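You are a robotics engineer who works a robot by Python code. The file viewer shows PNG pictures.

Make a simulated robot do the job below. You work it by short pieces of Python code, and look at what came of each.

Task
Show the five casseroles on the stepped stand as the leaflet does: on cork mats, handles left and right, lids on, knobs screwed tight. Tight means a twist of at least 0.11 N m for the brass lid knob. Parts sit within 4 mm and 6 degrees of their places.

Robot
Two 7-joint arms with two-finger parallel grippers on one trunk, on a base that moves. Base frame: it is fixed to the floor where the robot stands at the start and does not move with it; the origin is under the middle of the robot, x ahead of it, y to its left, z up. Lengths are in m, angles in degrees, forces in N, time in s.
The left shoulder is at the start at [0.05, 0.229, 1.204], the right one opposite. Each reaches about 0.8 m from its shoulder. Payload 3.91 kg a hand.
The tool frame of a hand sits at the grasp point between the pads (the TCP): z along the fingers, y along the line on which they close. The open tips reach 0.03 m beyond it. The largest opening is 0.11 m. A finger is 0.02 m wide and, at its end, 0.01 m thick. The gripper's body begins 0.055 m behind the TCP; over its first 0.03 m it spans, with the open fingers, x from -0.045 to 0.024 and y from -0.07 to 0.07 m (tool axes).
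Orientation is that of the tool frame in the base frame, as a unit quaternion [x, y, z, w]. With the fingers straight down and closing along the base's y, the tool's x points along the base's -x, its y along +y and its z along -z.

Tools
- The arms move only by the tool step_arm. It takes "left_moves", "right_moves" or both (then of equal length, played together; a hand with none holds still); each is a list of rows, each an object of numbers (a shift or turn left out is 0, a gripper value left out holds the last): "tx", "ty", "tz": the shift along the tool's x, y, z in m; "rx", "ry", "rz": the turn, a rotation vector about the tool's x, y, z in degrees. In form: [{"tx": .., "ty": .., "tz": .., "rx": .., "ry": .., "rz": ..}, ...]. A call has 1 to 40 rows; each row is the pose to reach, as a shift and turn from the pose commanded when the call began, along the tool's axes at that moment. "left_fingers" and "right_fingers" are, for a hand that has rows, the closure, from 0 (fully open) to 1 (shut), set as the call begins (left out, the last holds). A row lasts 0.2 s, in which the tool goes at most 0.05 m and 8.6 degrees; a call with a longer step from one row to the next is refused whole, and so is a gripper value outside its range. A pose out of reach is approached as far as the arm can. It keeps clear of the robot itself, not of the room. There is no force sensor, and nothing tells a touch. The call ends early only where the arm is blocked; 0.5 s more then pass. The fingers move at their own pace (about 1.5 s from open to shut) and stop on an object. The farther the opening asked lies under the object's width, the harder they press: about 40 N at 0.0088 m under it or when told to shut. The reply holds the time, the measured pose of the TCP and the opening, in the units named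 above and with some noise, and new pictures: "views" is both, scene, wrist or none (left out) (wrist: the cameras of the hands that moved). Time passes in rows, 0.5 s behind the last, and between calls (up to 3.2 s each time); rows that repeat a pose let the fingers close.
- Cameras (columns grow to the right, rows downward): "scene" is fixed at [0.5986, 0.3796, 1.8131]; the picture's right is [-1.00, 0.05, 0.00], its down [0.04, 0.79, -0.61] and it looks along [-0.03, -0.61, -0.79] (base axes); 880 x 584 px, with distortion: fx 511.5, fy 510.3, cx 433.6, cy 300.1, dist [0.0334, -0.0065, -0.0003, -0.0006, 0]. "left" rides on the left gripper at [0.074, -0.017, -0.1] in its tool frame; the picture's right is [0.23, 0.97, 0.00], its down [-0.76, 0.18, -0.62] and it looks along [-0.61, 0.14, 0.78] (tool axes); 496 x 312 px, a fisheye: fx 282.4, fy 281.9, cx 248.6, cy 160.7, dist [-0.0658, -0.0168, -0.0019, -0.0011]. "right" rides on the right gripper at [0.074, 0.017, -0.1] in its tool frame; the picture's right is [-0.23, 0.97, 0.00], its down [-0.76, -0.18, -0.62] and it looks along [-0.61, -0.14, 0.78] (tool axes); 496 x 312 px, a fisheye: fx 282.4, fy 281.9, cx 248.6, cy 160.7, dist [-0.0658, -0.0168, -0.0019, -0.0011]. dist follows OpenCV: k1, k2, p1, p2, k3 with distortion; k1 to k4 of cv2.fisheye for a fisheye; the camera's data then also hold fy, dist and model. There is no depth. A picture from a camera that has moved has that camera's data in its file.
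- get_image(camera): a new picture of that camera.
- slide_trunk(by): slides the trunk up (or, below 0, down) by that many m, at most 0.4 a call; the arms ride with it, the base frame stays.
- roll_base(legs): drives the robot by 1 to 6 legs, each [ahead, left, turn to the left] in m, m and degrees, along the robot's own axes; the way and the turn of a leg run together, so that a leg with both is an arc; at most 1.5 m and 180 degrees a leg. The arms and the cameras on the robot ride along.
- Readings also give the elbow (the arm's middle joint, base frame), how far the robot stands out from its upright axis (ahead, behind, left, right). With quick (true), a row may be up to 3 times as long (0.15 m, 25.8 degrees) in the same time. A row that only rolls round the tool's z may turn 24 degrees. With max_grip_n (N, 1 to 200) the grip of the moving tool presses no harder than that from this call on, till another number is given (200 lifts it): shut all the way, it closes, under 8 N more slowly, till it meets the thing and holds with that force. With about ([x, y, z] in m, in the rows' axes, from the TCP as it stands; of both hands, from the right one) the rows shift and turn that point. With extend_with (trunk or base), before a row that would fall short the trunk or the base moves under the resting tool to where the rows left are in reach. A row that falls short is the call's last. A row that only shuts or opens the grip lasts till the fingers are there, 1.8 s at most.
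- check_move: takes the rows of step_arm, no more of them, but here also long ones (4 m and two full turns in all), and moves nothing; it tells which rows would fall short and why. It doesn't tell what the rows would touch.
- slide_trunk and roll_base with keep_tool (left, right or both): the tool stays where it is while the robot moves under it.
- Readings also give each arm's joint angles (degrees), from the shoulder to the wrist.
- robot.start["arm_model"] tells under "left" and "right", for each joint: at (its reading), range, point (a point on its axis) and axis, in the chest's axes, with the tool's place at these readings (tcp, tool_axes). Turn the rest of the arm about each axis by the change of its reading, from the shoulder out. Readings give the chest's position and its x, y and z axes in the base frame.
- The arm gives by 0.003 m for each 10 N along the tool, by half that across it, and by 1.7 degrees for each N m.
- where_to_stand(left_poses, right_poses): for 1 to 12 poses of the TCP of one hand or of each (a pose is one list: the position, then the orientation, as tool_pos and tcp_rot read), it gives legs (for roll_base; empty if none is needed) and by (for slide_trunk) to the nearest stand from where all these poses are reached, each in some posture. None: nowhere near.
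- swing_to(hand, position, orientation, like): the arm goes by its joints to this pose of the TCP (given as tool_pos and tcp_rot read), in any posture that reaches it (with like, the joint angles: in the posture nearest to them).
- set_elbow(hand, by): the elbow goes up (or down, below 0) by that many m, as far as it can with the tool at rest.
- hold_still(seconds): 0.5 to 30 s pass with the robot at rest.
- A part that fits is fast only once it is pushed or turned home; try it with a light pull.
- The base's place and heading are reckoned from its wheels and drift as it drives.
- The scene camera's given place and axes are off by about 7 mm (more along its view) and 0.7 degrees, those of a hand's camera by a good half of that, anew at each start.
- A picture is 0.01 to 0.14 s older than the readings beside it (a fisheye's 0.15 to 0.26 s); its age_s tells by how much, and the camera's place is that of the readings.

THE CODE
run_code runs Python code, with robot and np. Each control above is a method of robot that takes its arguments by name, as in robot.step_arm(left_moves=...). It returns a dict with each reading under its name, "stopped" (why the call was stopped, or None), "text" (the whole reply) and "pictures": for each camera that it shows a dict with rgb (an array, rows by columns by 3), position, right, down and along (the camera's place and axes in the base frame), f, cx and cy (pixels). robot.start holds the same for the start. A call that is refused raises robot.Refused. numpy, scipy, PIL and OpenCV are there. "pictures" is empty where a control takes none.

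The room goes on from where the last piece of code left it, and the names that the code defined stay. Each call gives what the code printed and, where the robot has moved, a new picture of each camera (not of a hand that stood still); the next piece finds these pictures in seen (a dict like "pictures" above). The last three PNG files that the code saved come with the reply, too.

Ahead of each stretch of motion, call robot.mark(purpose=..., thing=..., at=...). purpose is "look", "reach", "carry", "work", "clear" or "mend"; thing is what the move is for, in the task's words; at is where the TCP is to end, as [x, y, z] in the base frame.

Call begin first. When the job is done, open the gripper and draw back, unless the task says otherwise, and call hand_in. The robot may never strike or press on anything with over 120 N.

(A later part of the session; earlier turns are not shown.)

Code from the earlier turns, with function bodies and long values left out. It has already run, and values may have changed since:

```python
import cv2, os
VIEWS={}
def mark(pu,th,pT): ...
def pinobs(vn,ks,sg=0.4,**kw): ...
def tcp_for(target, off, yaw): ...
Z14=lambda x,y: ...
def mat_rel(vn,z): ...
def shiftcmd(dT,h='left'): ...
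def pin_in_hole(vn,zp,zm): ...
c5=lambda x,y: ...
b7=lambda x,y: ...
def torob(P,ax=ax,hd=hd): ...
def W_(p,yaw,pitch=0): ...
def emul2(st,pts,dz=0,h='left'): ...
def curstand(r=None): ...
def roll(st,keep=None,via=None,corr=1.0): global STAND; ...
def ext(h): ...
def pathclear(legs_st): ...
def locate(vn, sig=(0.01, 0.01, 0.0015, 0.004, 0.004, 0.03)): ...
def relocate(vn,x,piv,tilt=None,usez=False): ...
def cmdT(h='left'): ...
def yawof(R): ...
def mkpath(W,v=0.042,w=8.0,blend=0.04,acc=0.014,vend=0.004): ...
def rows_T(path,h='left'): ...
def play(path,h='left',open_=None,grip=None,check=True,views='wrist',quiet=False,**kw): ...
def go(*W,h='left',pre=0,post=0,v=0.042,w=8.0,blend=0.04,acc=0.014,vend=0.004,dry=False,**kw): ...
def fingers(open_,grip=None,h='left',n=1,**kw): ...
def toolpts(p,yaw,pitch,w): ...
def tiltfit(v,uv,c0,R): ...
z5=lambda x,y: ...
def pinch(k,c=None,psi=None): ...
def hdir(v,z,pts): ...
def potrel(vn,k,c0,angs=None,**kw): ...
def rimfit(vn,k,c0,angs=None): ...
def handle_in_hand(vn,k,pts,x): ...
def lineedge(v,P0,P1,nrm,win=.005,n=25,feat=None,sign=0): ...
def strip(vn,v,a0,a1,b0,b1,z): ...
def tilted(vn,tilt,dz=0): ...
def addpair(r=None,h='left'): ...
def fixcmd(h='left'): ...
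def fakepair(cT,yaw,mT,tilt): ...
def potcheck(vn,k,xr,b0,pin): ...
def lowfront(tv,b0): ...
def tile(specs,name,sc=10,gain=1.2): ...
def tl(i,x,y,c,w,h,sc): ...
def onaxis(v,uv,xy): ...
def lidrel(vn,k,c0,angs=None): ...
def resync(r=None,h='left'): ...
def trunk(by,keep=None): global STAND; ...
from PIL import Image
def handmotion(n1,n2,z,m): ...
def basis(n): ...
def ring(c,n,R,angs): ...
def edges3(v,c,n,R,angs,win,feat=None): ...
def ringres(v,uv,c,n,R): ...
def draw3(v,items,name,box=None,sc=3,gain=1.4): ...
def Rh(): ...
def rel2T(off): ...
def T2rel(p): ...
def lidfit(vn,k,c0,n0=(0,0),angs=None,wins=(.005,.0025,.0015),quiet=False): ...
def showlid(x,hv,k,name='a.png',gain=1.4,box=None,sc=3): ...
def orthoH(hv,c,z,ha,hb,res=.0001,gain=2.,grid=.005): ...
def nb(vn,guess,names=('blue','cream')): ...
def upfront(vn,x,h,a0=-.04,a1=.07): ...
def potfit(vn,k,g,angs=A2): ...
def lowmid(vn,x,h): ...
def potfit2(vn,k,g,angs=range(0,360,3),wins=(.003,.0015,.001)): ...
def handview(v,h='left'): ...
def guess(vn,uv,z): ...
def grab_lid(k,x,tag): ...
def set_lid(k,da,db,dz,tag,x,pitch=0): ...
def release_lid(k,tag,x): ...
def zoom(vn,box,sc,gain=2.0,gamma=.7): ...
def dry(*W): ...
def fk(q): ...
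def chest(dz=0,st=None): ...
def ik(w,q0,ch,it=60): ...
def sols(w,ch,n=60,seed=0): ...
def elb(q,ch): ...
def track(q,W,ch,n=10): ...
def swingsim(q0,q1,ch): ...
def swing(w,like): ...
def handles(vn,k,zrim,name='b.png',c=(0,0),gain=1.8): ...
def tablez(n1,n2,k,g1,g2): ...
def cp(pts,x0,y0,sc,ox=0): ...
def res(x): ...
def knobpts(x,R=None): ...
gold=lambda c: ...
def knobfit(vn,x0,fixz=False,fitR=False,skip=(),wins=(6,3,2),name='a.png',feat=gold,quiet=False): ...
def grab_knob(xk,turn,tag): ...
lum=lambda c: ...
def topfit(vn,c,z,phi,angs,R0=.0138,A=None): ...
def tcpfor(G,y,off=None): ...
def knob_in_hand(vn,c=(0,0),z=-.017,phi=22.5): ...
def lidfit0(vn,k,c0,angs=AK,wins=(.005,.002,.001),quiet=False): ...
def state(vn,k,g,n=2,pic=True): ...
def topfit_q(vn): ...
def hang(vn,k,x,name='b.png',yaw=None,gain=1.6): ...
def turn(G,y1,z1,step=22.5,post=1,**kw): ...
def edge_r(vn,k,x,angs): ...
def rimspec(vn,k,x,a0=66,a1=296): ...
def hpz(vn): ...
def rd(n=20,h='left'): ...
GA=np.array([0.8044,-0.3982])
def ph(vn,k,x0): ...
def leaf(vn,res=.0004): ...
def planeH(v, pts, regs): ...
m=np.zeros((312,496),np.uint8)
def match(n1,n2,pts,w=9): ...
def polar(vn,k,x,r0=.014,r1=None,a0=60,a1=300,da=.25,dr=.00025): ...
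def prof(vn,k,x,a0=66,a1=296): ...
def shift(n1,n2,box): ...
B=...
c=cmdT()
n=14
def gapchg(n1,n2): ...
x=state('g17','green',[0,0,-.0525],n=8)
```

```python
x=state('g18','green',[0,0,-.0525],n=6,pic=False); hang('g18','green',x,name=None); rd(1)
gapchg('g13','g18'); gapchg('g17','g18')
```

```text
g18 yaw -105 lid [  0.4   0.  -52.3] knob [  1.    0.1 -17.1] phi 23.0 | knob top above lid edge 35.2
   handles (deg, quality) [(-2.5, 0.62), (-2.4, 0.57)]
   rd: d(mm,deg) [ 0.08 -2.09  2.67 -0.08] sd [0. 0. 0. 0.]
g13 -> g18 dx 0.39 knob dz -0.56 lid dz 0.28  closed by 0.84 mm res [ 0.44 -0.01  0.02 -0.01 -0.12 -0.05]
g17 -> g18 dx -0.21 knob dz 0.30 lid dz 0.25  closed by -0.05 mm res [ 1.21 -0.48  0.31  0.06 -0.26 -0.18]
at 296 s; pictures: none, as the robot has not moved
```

```python
m2=np.zeros((312,496),np.uint8)
cv2.fillPoly(m2,[np.array([[20,30],[140,5],[148,150],[135,190],[70,170],[30,120]])],255)
handmotion('g13','g18',0.80-.9360-.0036,m2)
a=np.clip(VIEWS['g13']['f32']*1.3,0,255).astype(np.uint8); b=np.clip(VIEWS['g18']['f32']*1.3,0,255).astype(np.uint8)
ga=cv2.cvtColor(a,cv2.COLOR_RGB2GRAY); gb=cv2.cvtColor(b,cv2.COLOR_RGB2GRAY)
Image.fromarray(cv2.resize(np.dstack([ga,gb,gb]),None,fx=3,fy=3,interpolation=cv2.INTER_CUBIC)).save('a.png')
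for vn in ['g13','g18']:
    xx,_=lidfit0(vn,'green',[0,0,-.0525],quiet=True); hang(vn,'green',xx,name={'g13':'b.png','g18':'c.png'}[vn])
```

```text
hand motion mm [2.5 0.9 1.1] deg [-0.06  0.54  1.62] 0.5993837170732021 118
   handles (deg, quality) [(0.5, 0.57), (-0.8, 0.69)]
   handles (deg, quality) [(-2.5, 0.62), (-2.4, 0.57)]
at 296 s; pictures: a.png, b.png, c.png
```

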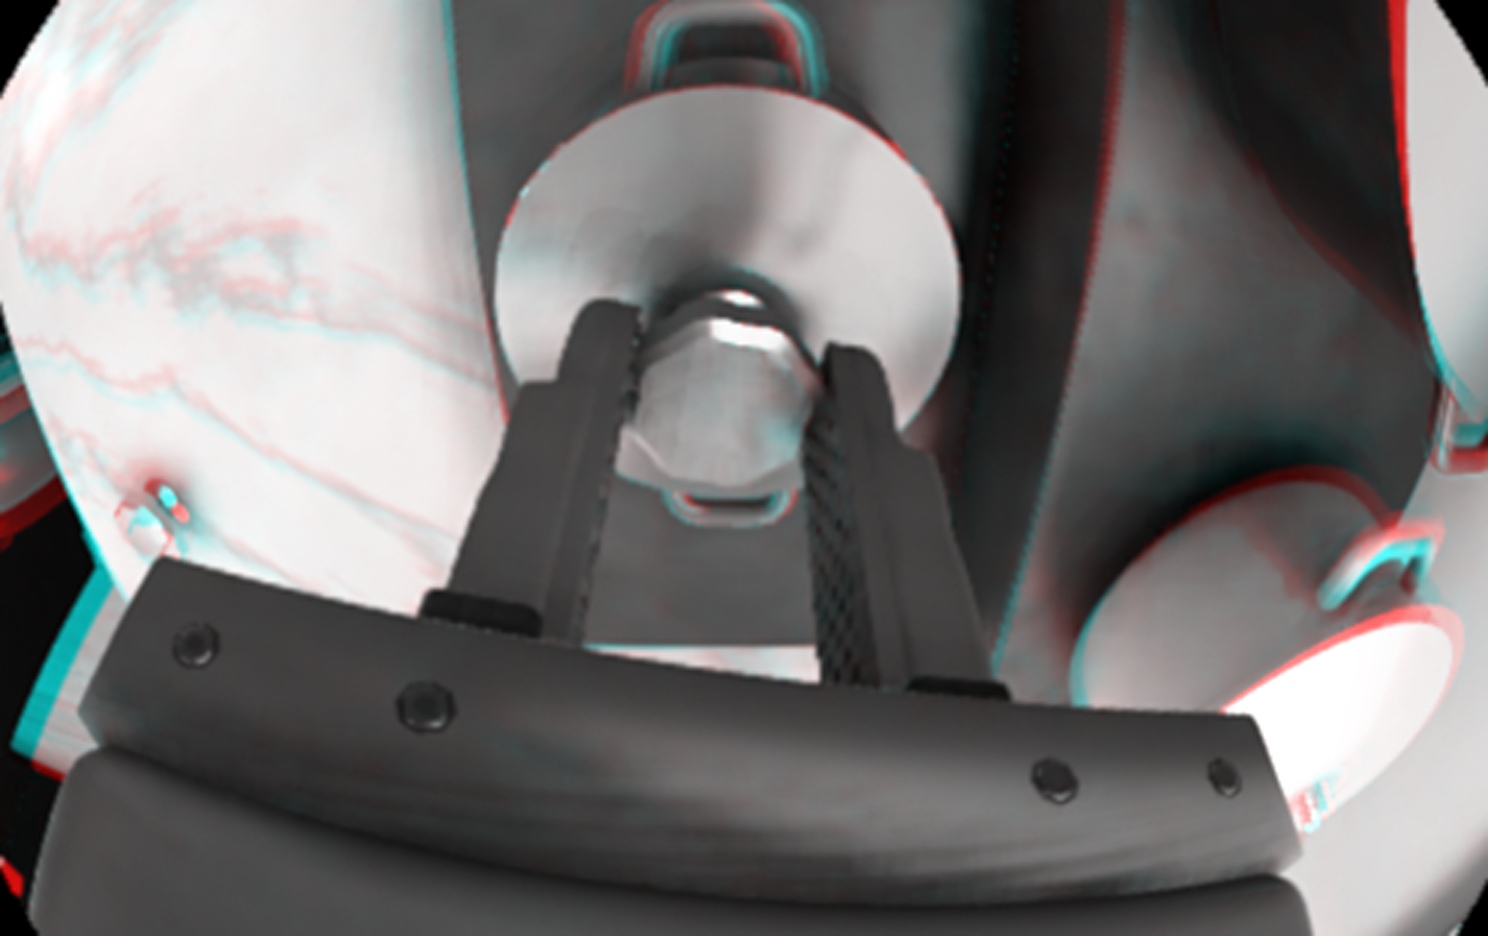

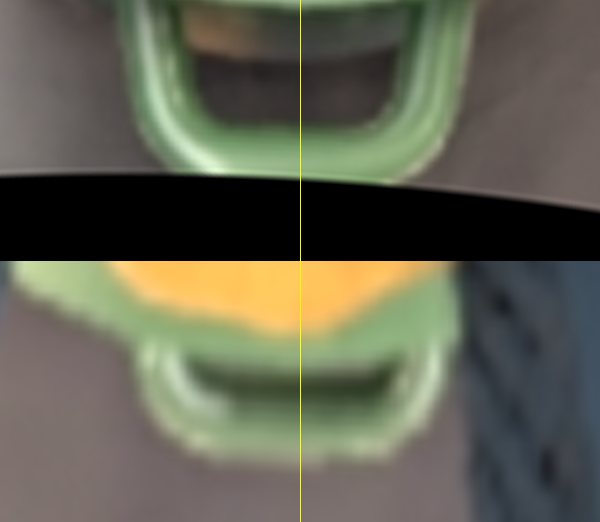

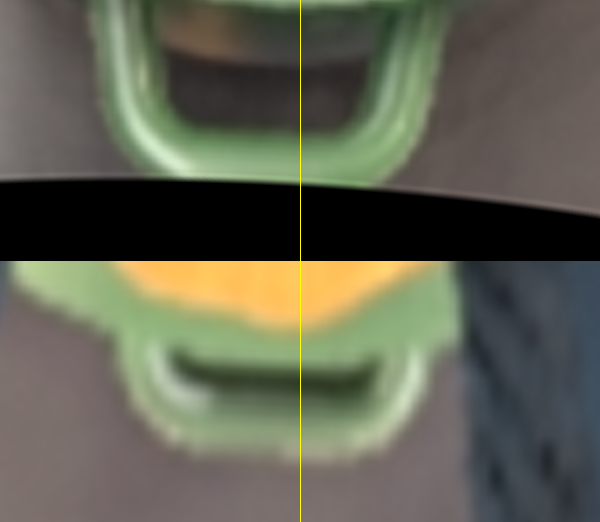

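```python
turn(GA,-236,0.9325,post=2)
```

```text
t 298.0 stop None | meas [ 0.8054 -0.3982  0.9346] yaw 123.99 tilt [-0.21 -0.3 ] | cmd [   0.8044   -0.3982    0.9325 -236.    ] | d(mm) [1.  0.  2.1] | w 0.0308 
   q [82.4, 55.5, -99.4, 98.2, 83.6, -75.0, -163.6] elbow [ 0.6991 -0.125   1.2047] chest z 1.2317
at 298 s; pictures: scene, left
```

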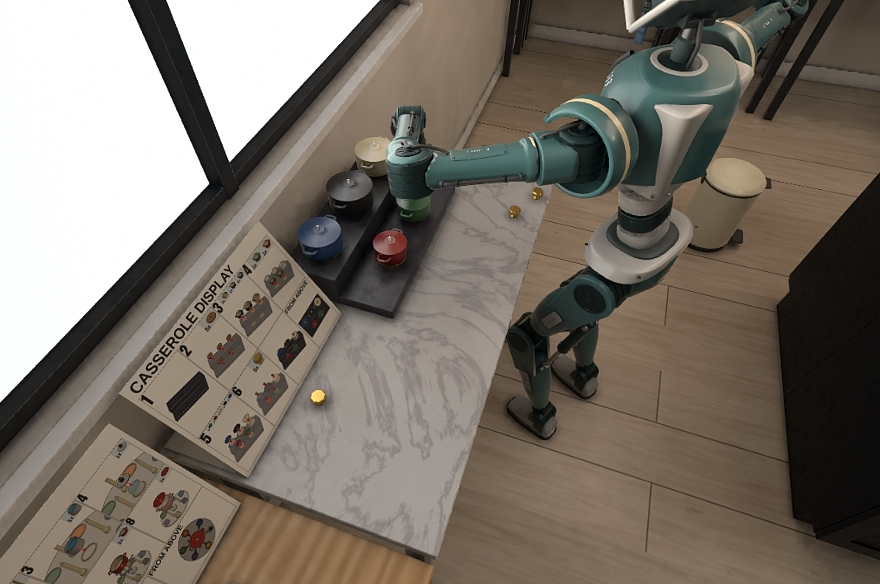

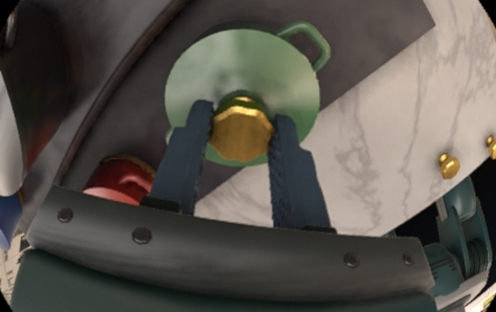

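```python
x=state('g19','green',[0,0,-.0525],n=8,pic=False); hang('g19','green',x,name=None); rd(1)
gapchg('g14','g19'); handmotion('g14','g19',0.80-.9360-.0036,m)
def anag(n1,n2,name='a.png'):
    a=np.clip(VIEWS[n1]['f32']*1.3,0,255).astype(np.uint8); b=np.clip(VIEWS[n2]['f32']*1.3,0,255).astype(np.uint8)
    ga=cv2.cvtColor(a,cv2.COLOR_RGB2GRAY); gb=cv2.cvtColor(b,cv2.COLOR_RGB2GRAY)
    Image.fromarray(cv2.resize(np.dstack([ga,gb,gb]),None,fx=3,fy=3,interpolation=cv2.INTER_CUBIC)).save(name)
anag('g14','g19')
```

```text
g19 yaw -236 lid [  0.5  -0.1 -52.4] knob [  0.7   0.  -16.3] phi 23.7 | knob top above lid edge 36.1
   handles (deg, quality) [(1.4, 0.36), (-1.1, 0.71)]
   rd: d(mm,deg) [-1.74 -0.07  2.55 -0.07] sd [0. 0. 0. 0.]
g14 -> g19 dx 0.44 knob dz -0.67 lid dz 0.05  closed by 0.73 mm res [ 0.17  0.04  0.03 -0.05 -0.07 -0.01]
hand motion mm [ 0.1 -0.   0.4] deg [0.2  0.14 0.04] 0.06907766848028984 49
at 298 s; pictures: a.png
```

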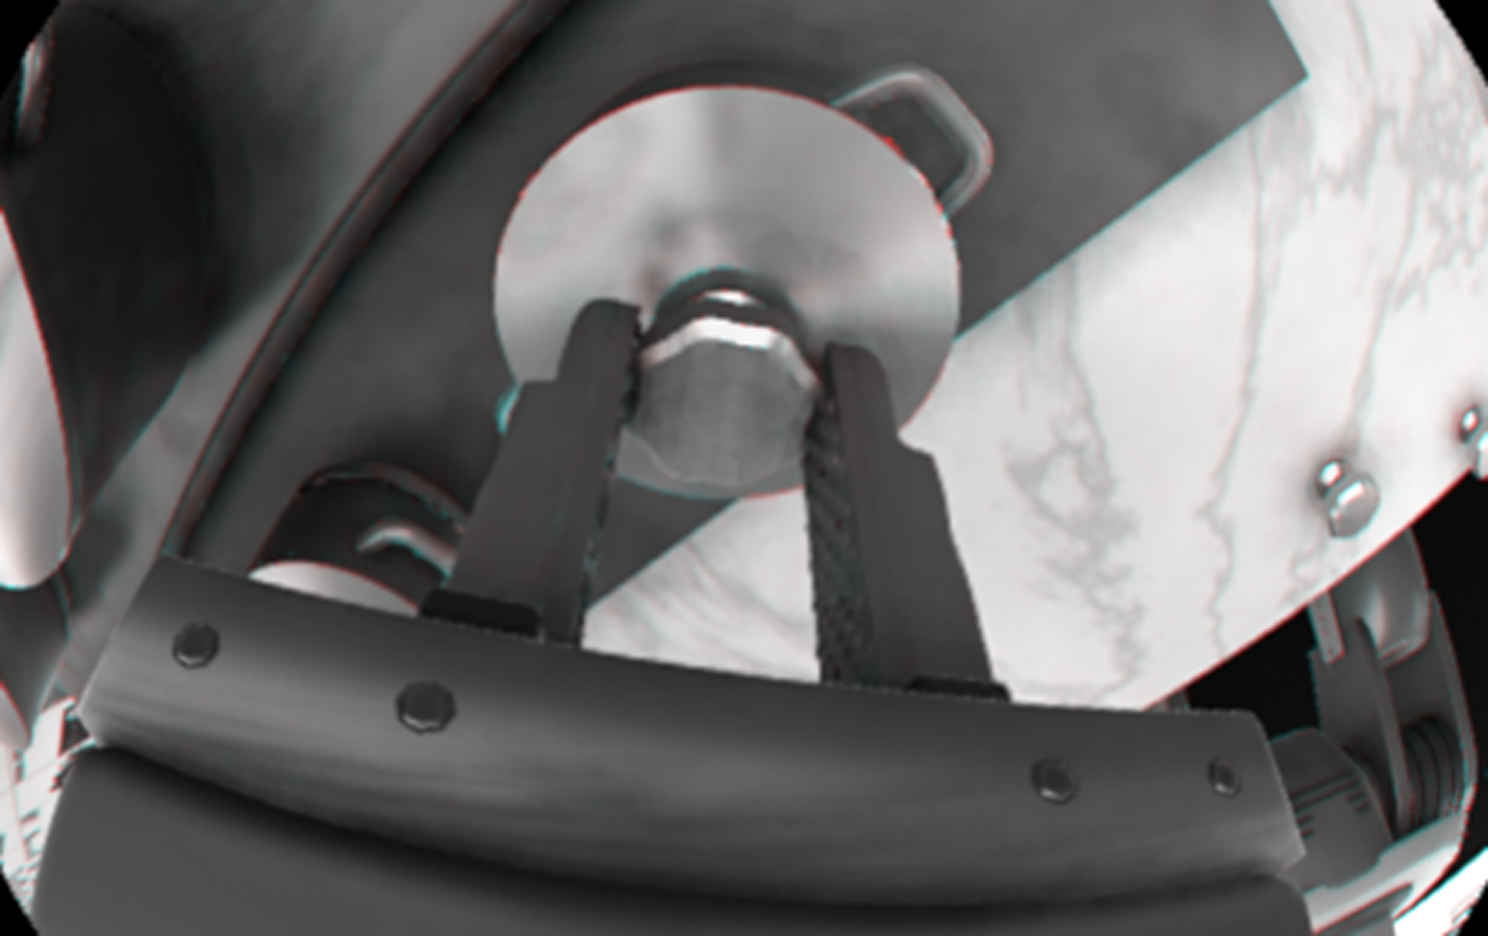

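```python
c=cmdT(); n=14; zc=0.9350
play(np.array([np.r_[GA,zc,c[3],0]]*2+[np.r_[GA,zc,c[3]+315*i/n,0] for i in range(1,n+1)]),open_=0.044,quiet=True)
fingers(0.0,200)
x=state('g20','green',[0,0,-.052],n=4,pic=False)
turn(GA,-11,0.9318,post=2)
```

```text
t 302.4 stop None | meas [ 0.8057 -0.3982  0.9347] yaw 79.07 tilt [-0.16 -0.02] | cmd [ 0.8044 -0.3982  0.935  79.    ] | d(mm) [ 1.3  0.  -0.3] | w 0.0308 
   q [75.6, 55.6, -90.2, 98.1, 80.4, -79.2, 151.1] elbow [ 0.6974 -0.1218  1.1827] chest z 1.2321
g20 yaw 79 lid [  0.4  -0.1 -52.1] knob [  0.3   0.  -16.7] phi 21.3 | knob top above lid edge 35.4
t 303.8 stop None | meas [ 0.805  -0.398   0.9352] yaw -11.06 tilt [-0.02  0.23] | cmd [  0.8044  -0.3982   0.9318 -11.    ] | d(mm) [0.6 0.2 3.4] | w 0.0308 
   q [78.0, 55.3, -93.6, 97.9, 81.1, -77.8, 61.3] elbow [ 0.6956 -0.1261  1.1932] chest z 1.2326
at 304 s; pictures: scene, left
```

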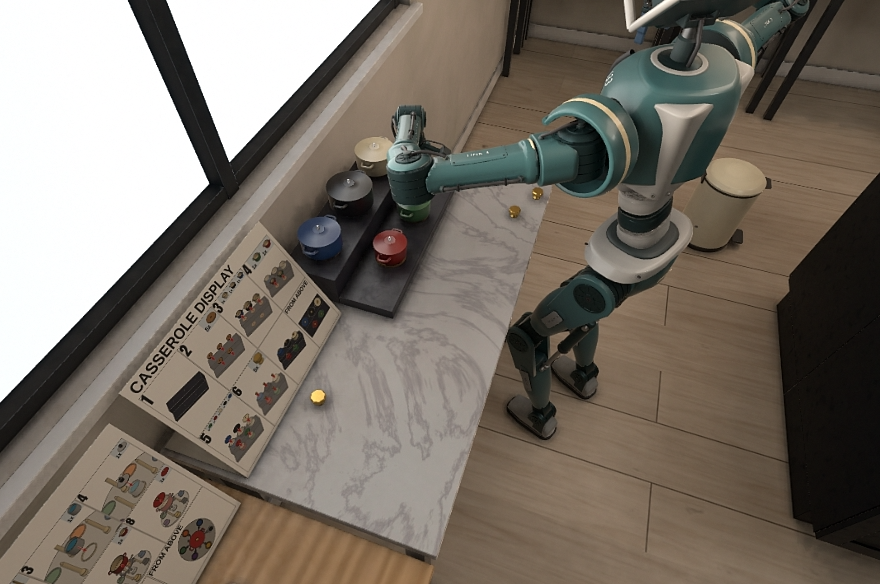

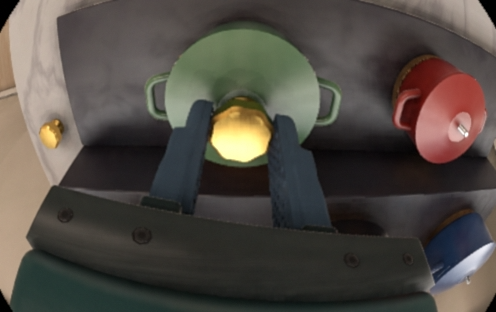

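```python
x=state('g21','green',[0,0,-.052],n=8,pic=False); hang('g21','green',x,name=None); rd(1)
gapchg('g17','g21'); gapchg('g12','g21'); gapchg('g16','g20'); anag('g17','g21')
```

```text
g21 yaw -11 lid [  0.5   0.  -52. ] knob [  0.2  -0.  -16.4] phi 21.7 | knob top above lid edge 35.5
   handles (deg, quality) [(-3.0, 0.65), (0.8, 0.52)]
   rd: d(mm,deg) [ 1.61 -0.81  3.79 -0.01] sd [0. 0. 0. 0.]
g17 -> g21 dx -0.07 knob dz -0.04 lid dz 0.65  closed by 0.69 mm res [-0.04 -0.06  0.02  0.02  0.03 -0.  ]
g12 -> g21 dx 0.43 knob dz -0.83 lid dz 0.79  closed by 1.61 mm res [-0.23 -0.09  0.11 -0.03  0.06  0.03]
g16 -> g20 dx -0.16 knob dz 0.09 lid dz 0.84  closed by 0.74 mm res [ 0.55 -0.08 -0.06  0.1  -0.1  -0.09]
at 304 s; pictures: a.png
```

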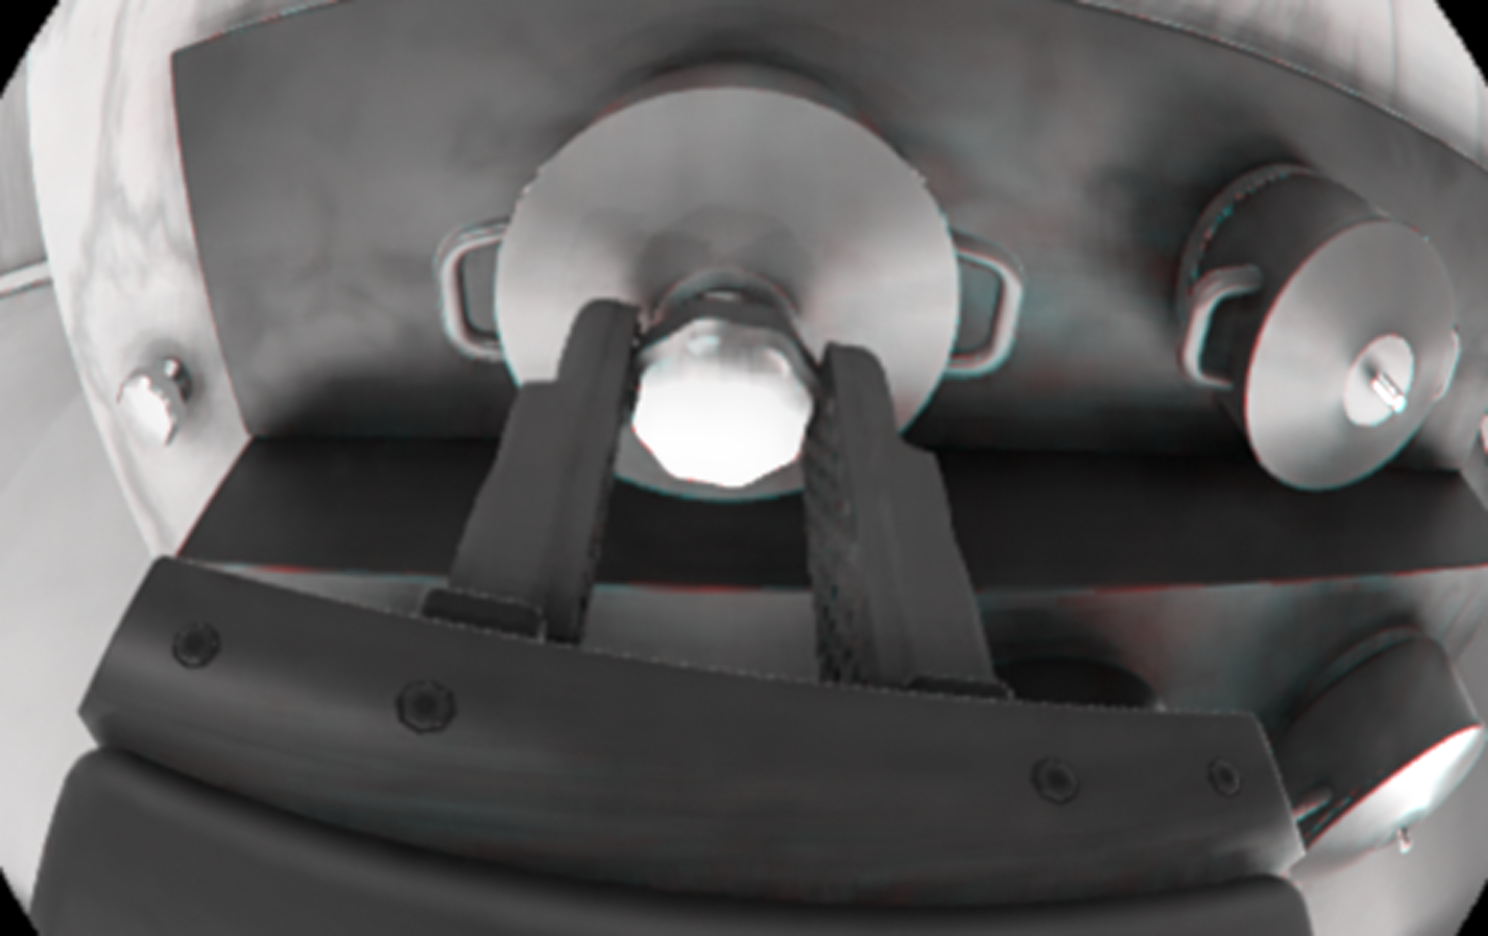

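```python
turn(GA,-104.75,0.9316,post=2)
```

```text
t 305.4 stop None | meas [ 0.804  -0.3985  0.9338] yaw -105.13 tilt [ 0.09 -0.08] | cmd [   0.8044   -0.3982    0.9316 -104.75  ] | d(mm) [-0.4 -0.3  2.2] | w 0.0308 
   q [79.8, 55.4, -96.0, 98.2, 81.9, -76.4, -32.4] elbow [ 0.6997 -0.1274  1.1975] chest z 1.233
at 305 s; pictures: scene, left
```

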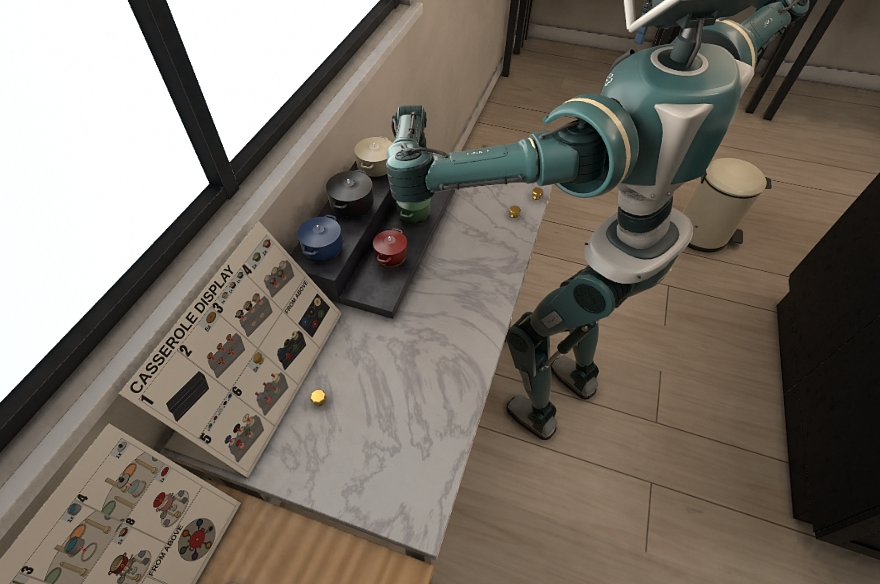

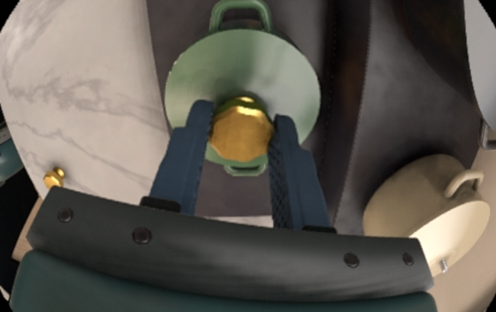

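```python
x=state('g22','green',[0,0,-.052],n=8,pic=False); hang('g22','green',x,name=None); rd(1)
gapchg('g18','g22'); gapchg('g13','g22'); handmotion('g13','g22',0.80-.9360-.0036,m2); anag('g13','g22')
```

```text
g22 yaw -105 lid [  0.4   0.  -51.6] knob [  0.7   0.  -16.8] phi 21.5 | knob top above lid edge 34.8
   handles (deg, quality) [(-0.6, 0.56), (-0.6, 0.67)]
   rd: d(mm,deg) [ 0.27 -2.66  3.23 -0.29] sd [0. 0. 0. 0.]
g18 -> g22 dx -0.04 knob dz -0.19 lid dz 0.35  closed by 0.54 mm res [ 0.52 -0.15 -0.08  0.16 -0.06 -0.1 ]
g13 -> g22 dx 0.34 knob dz -0.64 lid dz 0.59  closed by 1.23 mm res [ 1.07 -0.09 -0.04  0.09 -0.24 -0.15]
hand motion mm [ 0.4 -0.1 -0.6] deg [ 0.05  0.12 -0.53] 0.20940567360837292 119
at 305 s; pictures: a.png
```

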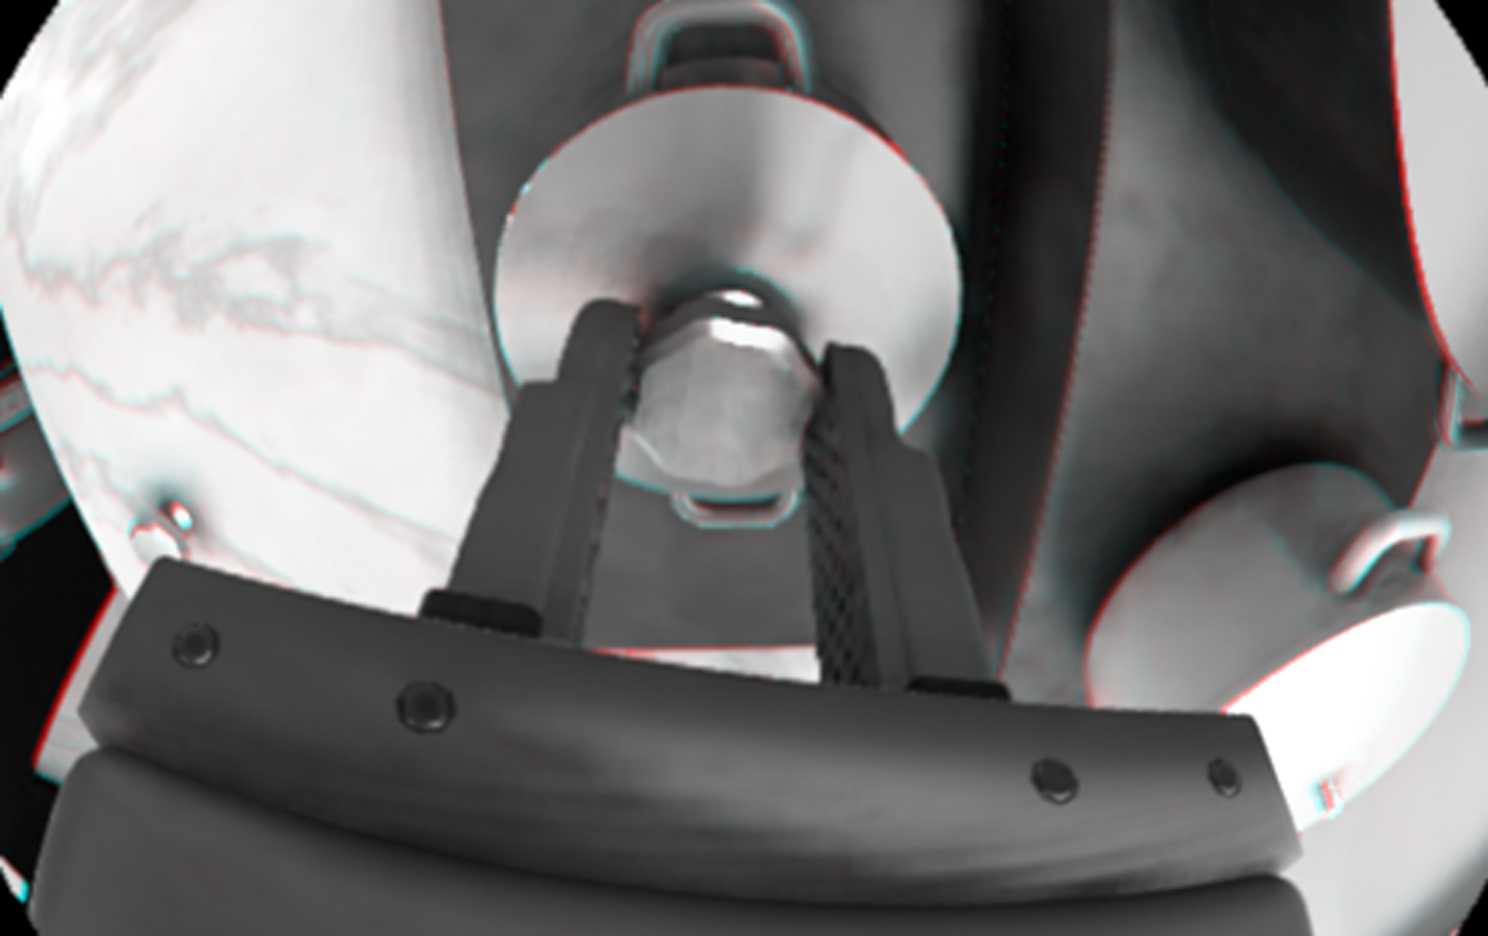

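```python
turn(GA,-170,0.9314,post=2)
x=state('g23','green',[0,0,-.052],n=4,pic=False); o=hang('g23','green',x,name=None); rd(1)
if abs(np.mean([a for a,q in o]))<2.5: turn(GA,-236,0.9313,post=2)
```

```text
t 306.5 stop None | meas [ 0.8037 -0.398   0.9336] yaw -170.39 tilt [ 0.1  -0.33] | cmd [   0.8044   -0.3982    0.9314 -170.    ] | d(mm) [-0.7  0.2  2.2] | w 0.0308 
   q [82.3, 55.4, -99.3, 98.2, 83.4, -74.9, -97.6] elbow [ 0.6997 -0.1273  1.2025] chest z 1.2315
g23 yaw -170 lid [  0.4   0.  -51.6] knob [  0.3   0.1 -16.6] phi 22.0 | knob top above lid edge 35.0
   handles (deg, quality) [(-1.4, 0.77), (-1.0, 0.44)]
   rd: d(mm,deg) [-0.08 -0.92  3.21 -0.39] sd [0. 0. 0. 0.]
t 307.6 stop None | meas [ 0.8045 -0.3976  0.9353] yaw 123.99 tilt [-0.14 -0.08] | cmd [   0.8044   -0.3982    0.9313 -236.    ] | d(mm) [0.1 0.6 4. ] | w 0.0308 
   q [83.3, 55.0, -100.8, 97.9, 83.9, -74.4, -163.3] elbow [ 0.6995 -0.128   1.2056] chest z 1.2327
at 308 s; pictures: scene, left
```

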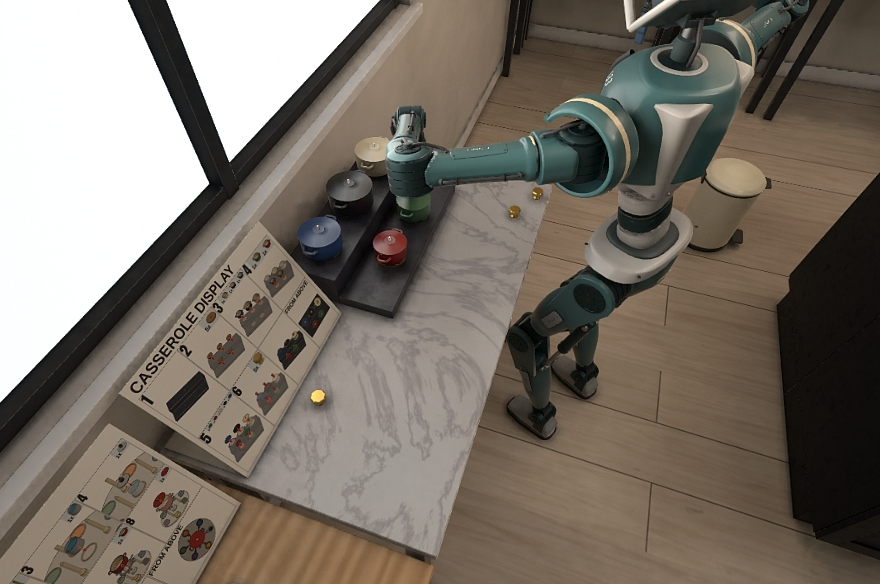

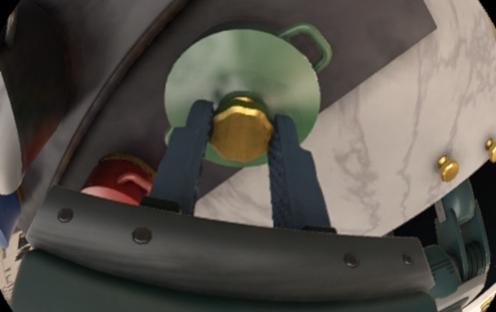

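```python
x=state('g24','green',[0,0,-.052],n=8,pic=False); hang('g24','green',x,name=None); rd(1)
gapchg('g19','g24'); gapchg('g14','g24'); gapchg('g9','g24'); handmotion('g19','g24',0.80-.9360-.0036,m); anag('g19','g24')
```

```text
g24 yaw -236 lid [  0.4  -0.1 -51.6] knob [  0.9   0.1 -16.6] phi 21.8 | knob top above lid edge 35.0
   handles (deg, quality) [(1.7, 0.36), (-2.2, 0.7)]
   rd: d(mm,deg) [-0.75  0.36  3.14  0.02] sd [0. 0. 0. 0.]
g19 -> g24 dx -0.09 knob dz -0.03 lid dz 0.71  closed by 0.74 mm res [ 0.29 -0.09 -0.07  0.12 -0.02 -0.06]
g14 -> g24 dx 0.37 knob dz -0.72 lid dz 0.93  closed by 1.65 mm res [ 0.25 -0.04 -0.03  0.06 -0.04 -0.04]
g9 -> g24 dx -1.37 knob dz 0.30 lid dz 2.84  closed by 2.54 mm res [-0.02  0.05  0.02 -0.04 -0.02  0.01]
hand motion mm [-0.2  0.4 -1.8] deg [-0.04 -0.21  0.66] 0.180201881256707 53
at 308 s; pictures: a.png
```

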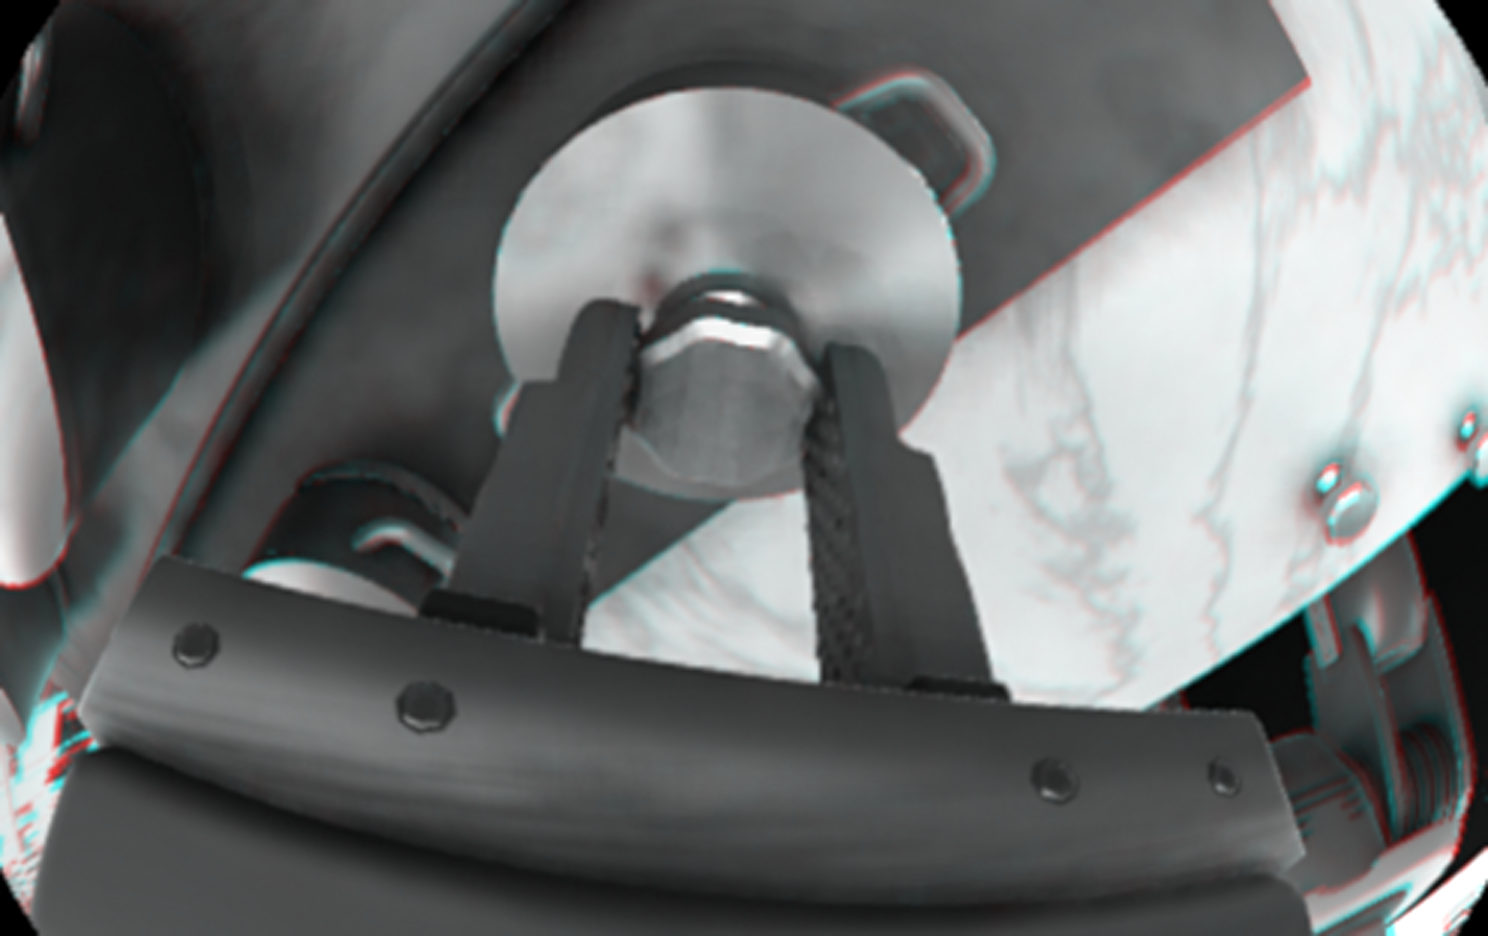

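```python
c=cmdT(); zc=0.9342
play(np.array([np.r_[GA,zc,c[3],0]]*3),open_=0.044)
```

```text
t 308.3 stop None | meas [ 0.8043 -0.3978  0.9354] yaw 123.82 tilt [-0.11  0.03] | cmd [   0.8044   -0.3982    0.9342 -236.    ] | d(mm) [-0.1  0.4  1.2] | w 0.0437 
   q [83.3, 55.1, -100.8, 98.1, 83.9, -74.5, -163.3] elbow [ 0.6995 -0.128   1.2056] chest z 1.2326
at 308 s; pictures: scene, left
```

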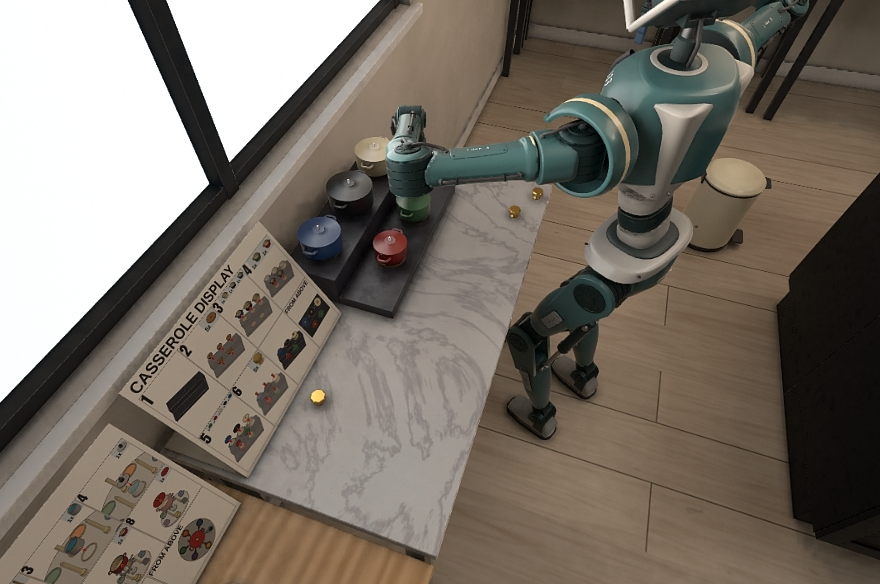

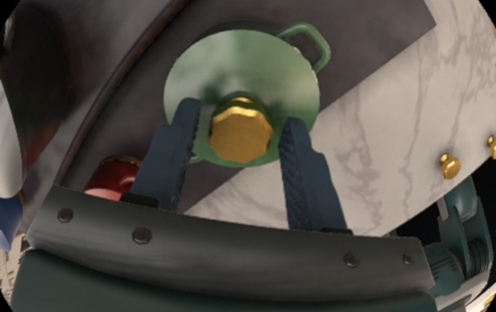

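```python
x=state('g25','green',[0,0,-.052],n=8,pic=False); hang('g25','green',x,name=None); rd(1)
handmotion('g24','g25',0.80-.9360-.0036,m); handmotion('g19','g25',0.80-.9360-.0036,m); anag('g24','g25')
```

```text
g25 yaw -236 lid [  0.7  -0.4 -51.1] knob [  1.2  -0.3 -16.6] phi 22.8 | knob top above lid edge 34.5
   handles (deg, quality) [(7.4, 0.64), (-1.5, 0.7)]
   rd: d(mm,deg) [-0.89  0.2   0.29 -0.08] sd [0. 0. 0. 0.]
hand motion mm [ 0.   0.2 -0. ] deg [ 0.01  0.   -0.87] 0.07988091112746787 45
hand motion mm [-0.4  0.7 -1.6] deg [-0.06 -0.25 -0.24] 0.16064375347465898 53
at 308 s; pictures: a.png
```

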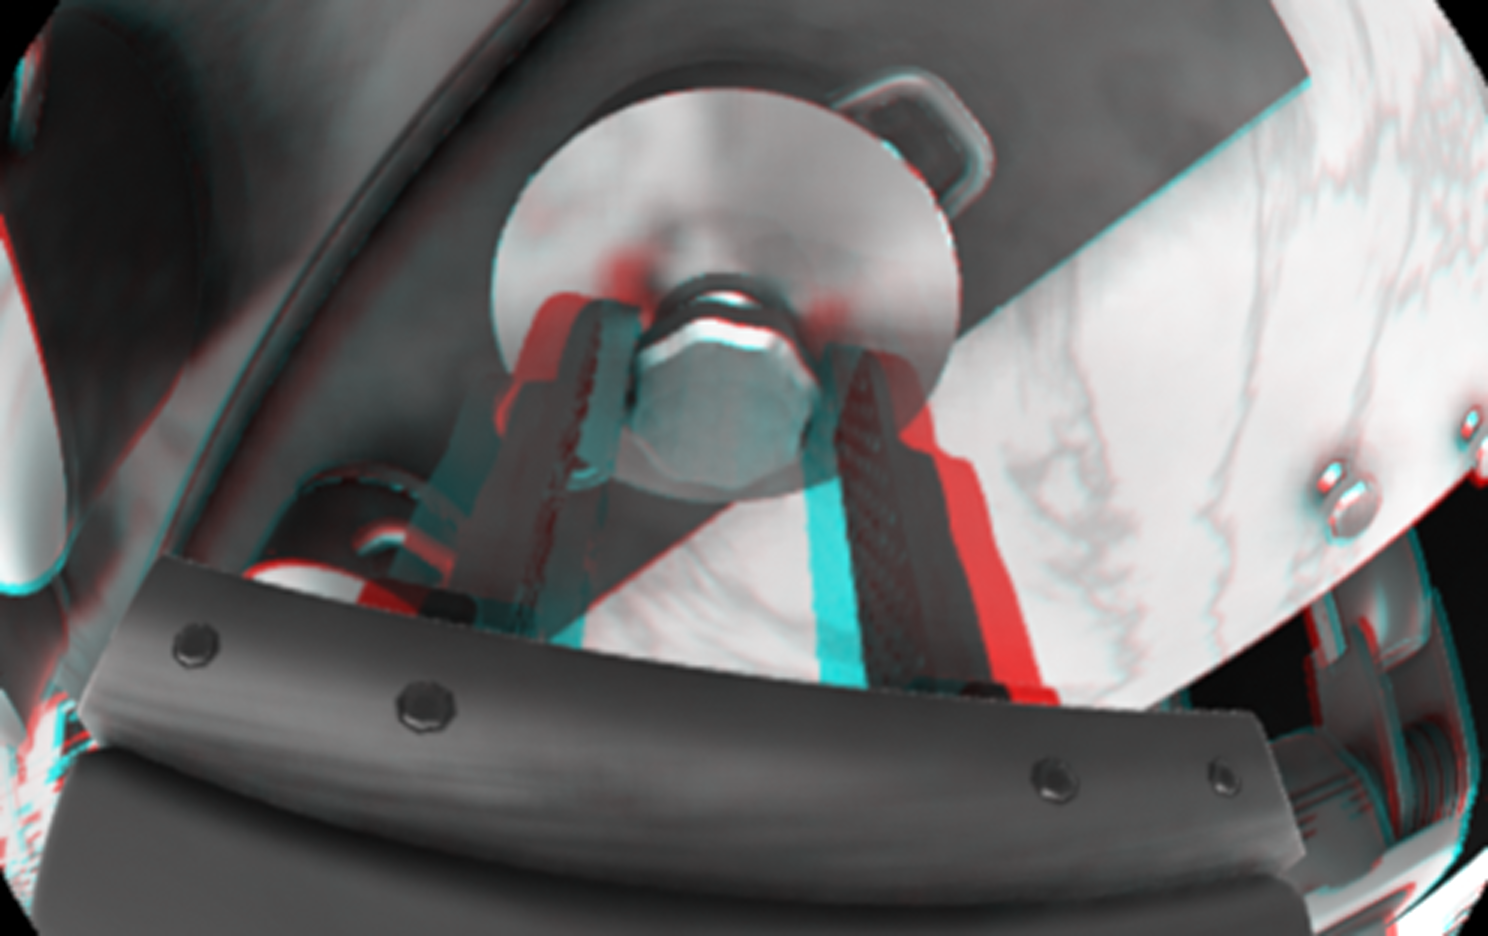

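```python
def turn2(G,y1,z1,step=22.5,tail=(4,.6,0.05),**kw):
    c=cmdT(); s=np.sign(y1-c[3]); D=abs(y1-c[3]); tl=[t for t in tail if t<D*.6]; D0=D-tl[0]; n=int(np.ceil(D0/step-1e-6))
    ang=[D0*i/n for i in range(1,n+1)]+[D-t for t in tl[1:]]+[D]
    pth=[np.r_[tcpfor(G,c[3]+s*a),c[2]+(z1-c[2])*min(1,(i+1)/2),c[3]+s*a,0] for i,a in enumerate(ang)]
    return play(np.array(pth),**kw)
c=cmdT(); n=14
play(np.array([np.r_[GA,zc,c[3]+315*i/n,0] for i in range(1,n+1)]),quiet=True)
fingers(0.0,200)
x=state('g26','green',[0,0,-.051],n=4,pic=False); hang('g26','green',x,name=None)
turn2(GA,34,0.9305)
```

```text
t 312.3 stop None | meas [ 0.8056 -0.3975  0.9346] yaw 79.07 tilt [-0.18  0.14] | cmd [ 0.8044 -0.3982  0.9342 79.    ] | d(mm) [1.2 0.7 0.4] | w 0.0308 
   q [76.1, 55.7, -91.0, 98.1, 80.5, -78.9, 151.2] elbow [ 0.6941 -0.1255  1.1828] chest z 1.2318
g26 yaw 79 lid [ -0.1  -0.2 -50.3] knob [ -0.2   0.  -15.9] phi 21.4 | knob top above lid edge 34.4
   handles (deg, quality) [(-2.4, 0.67), (-1.2, 0.63)]
t 313.8 stop None | meas [ 0.8046 -0.3973  0.9336] yaw 33.72 tilt [-0.05  0.1 ] | cmd [ 0.8044 -0.3982  0.9305 34.    ] | d(mm) [0.2 0.9 3.1] | w 0.0308 
   q [77.6, 55.4, -93.3, 97.9, 81.1, -77.8, 106.1] elbow [ 0.6985 -0.1274  1.1889] chest z 1.2319
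at 314 s; pictures: scene, left
```

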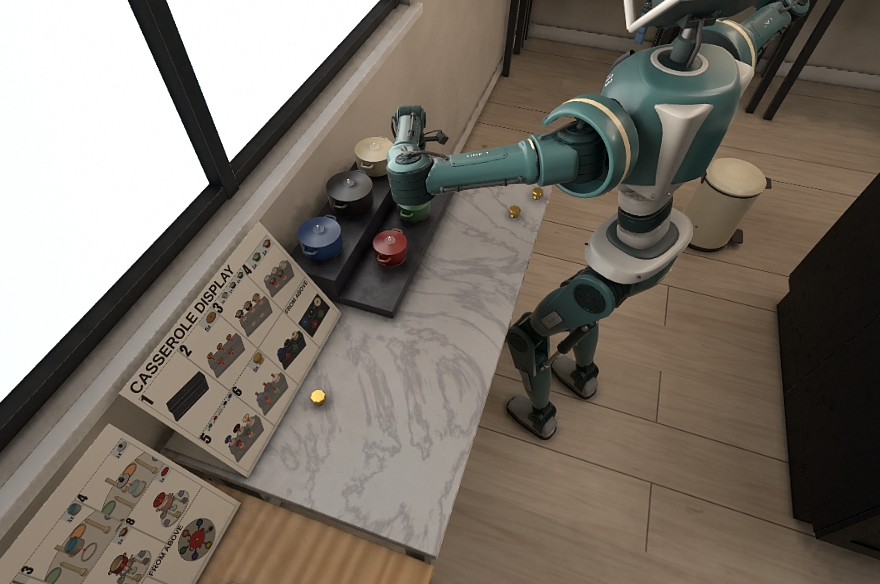

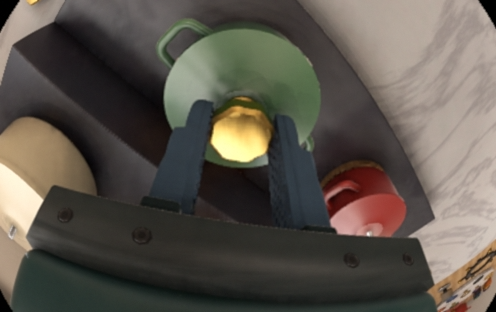

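```python
x=state('g27','green',[0,0,-.051],n=6); hang('g27','green',x); rd(1); gapchg('g20','g26')
```

```text
g27 yaw 34 lid [  0.1  -0.1 -50.3] knob [  0.  -0. -16.] phi 22.5 | knob top above lid edge 34.3
   handles (deg, quality) [(8.9, 0.6), (-1.0, 0.63)]
   rd: d(mm,deg) [ 1.2   0.55  2.99 -0.13] sd [0. 0. 0. 0.]
g20 -> g26 dx -0.45 knob dz 0.76 lid dz 1.36  closed by 0.60 mm res [ 0.43  0.04 -0.11  0.07 -0.09 -0.06]
at 314 s; pictures: a.png, b.png
```

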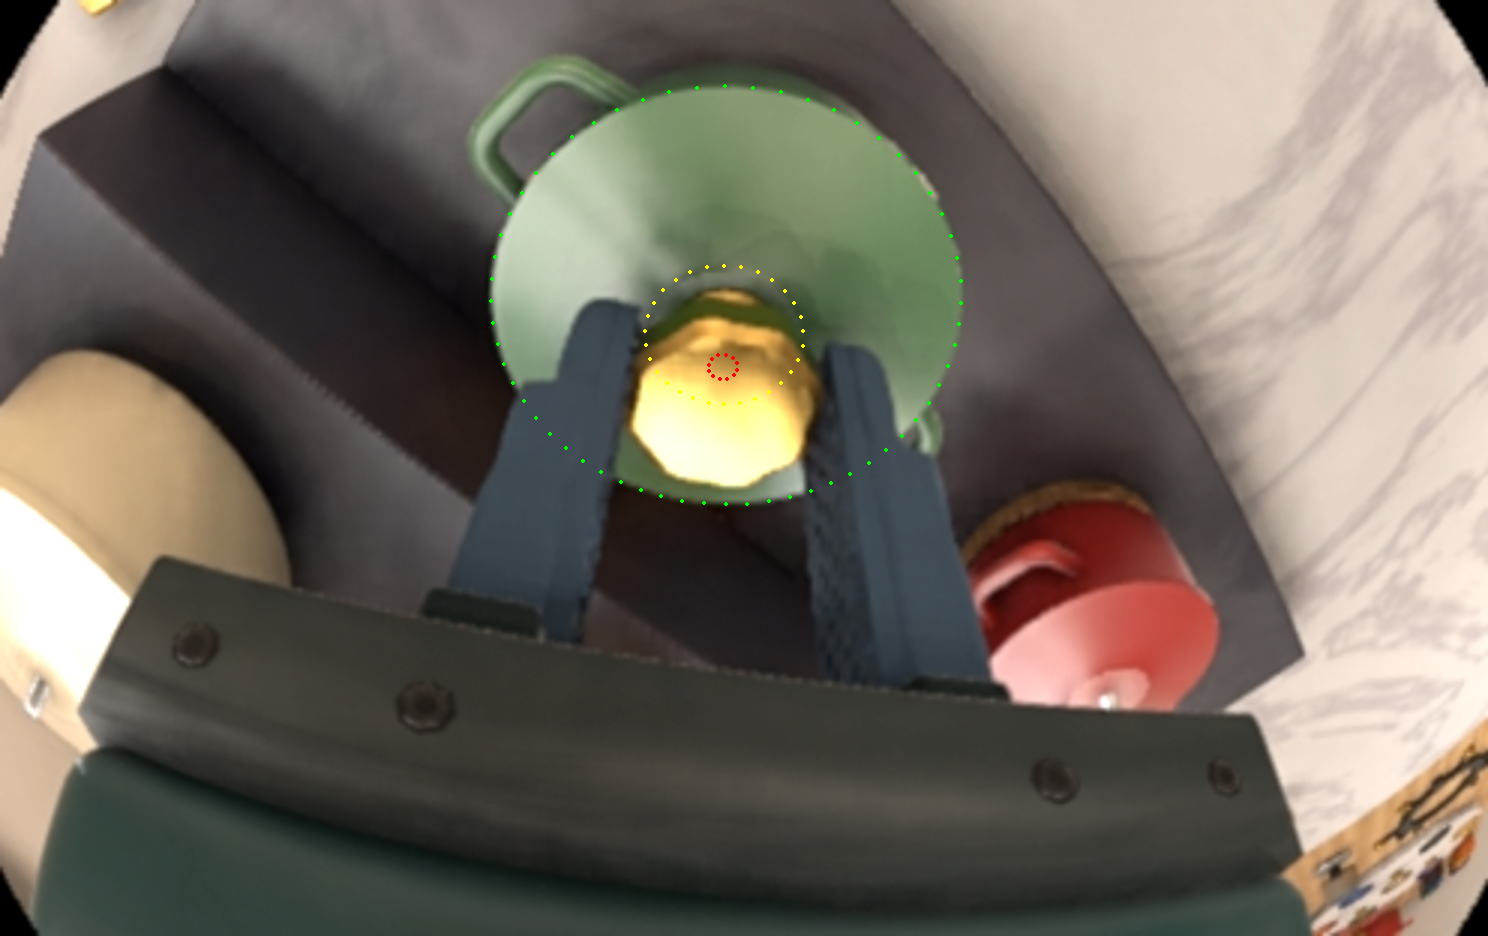

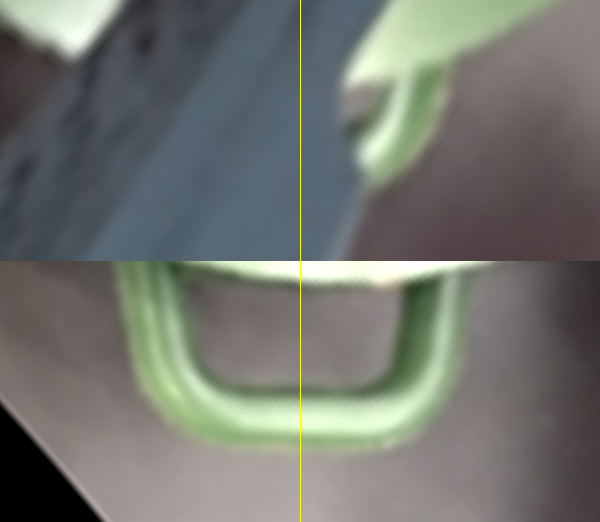

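```python
turn2(GA,-11,0.9305)
```

```text
t 314.8 stop None | meas [ 0.8036 -0.3985  0.9336] yaw -11.28 tilt [0.09 0.24] | cmd [  0.8044  -0.3982   0.9305 -11.    ] | d(mm) [-0.8 -0.3  3.1] | w 0.0308 
   q [77.4, 55.3, -93.1, 97.9, 80.8, -77.9, 61.4] elbow [ 0.6985 -0.1274  1.1889] chest z 1.232
at 315 s; pictures: scene, left
```

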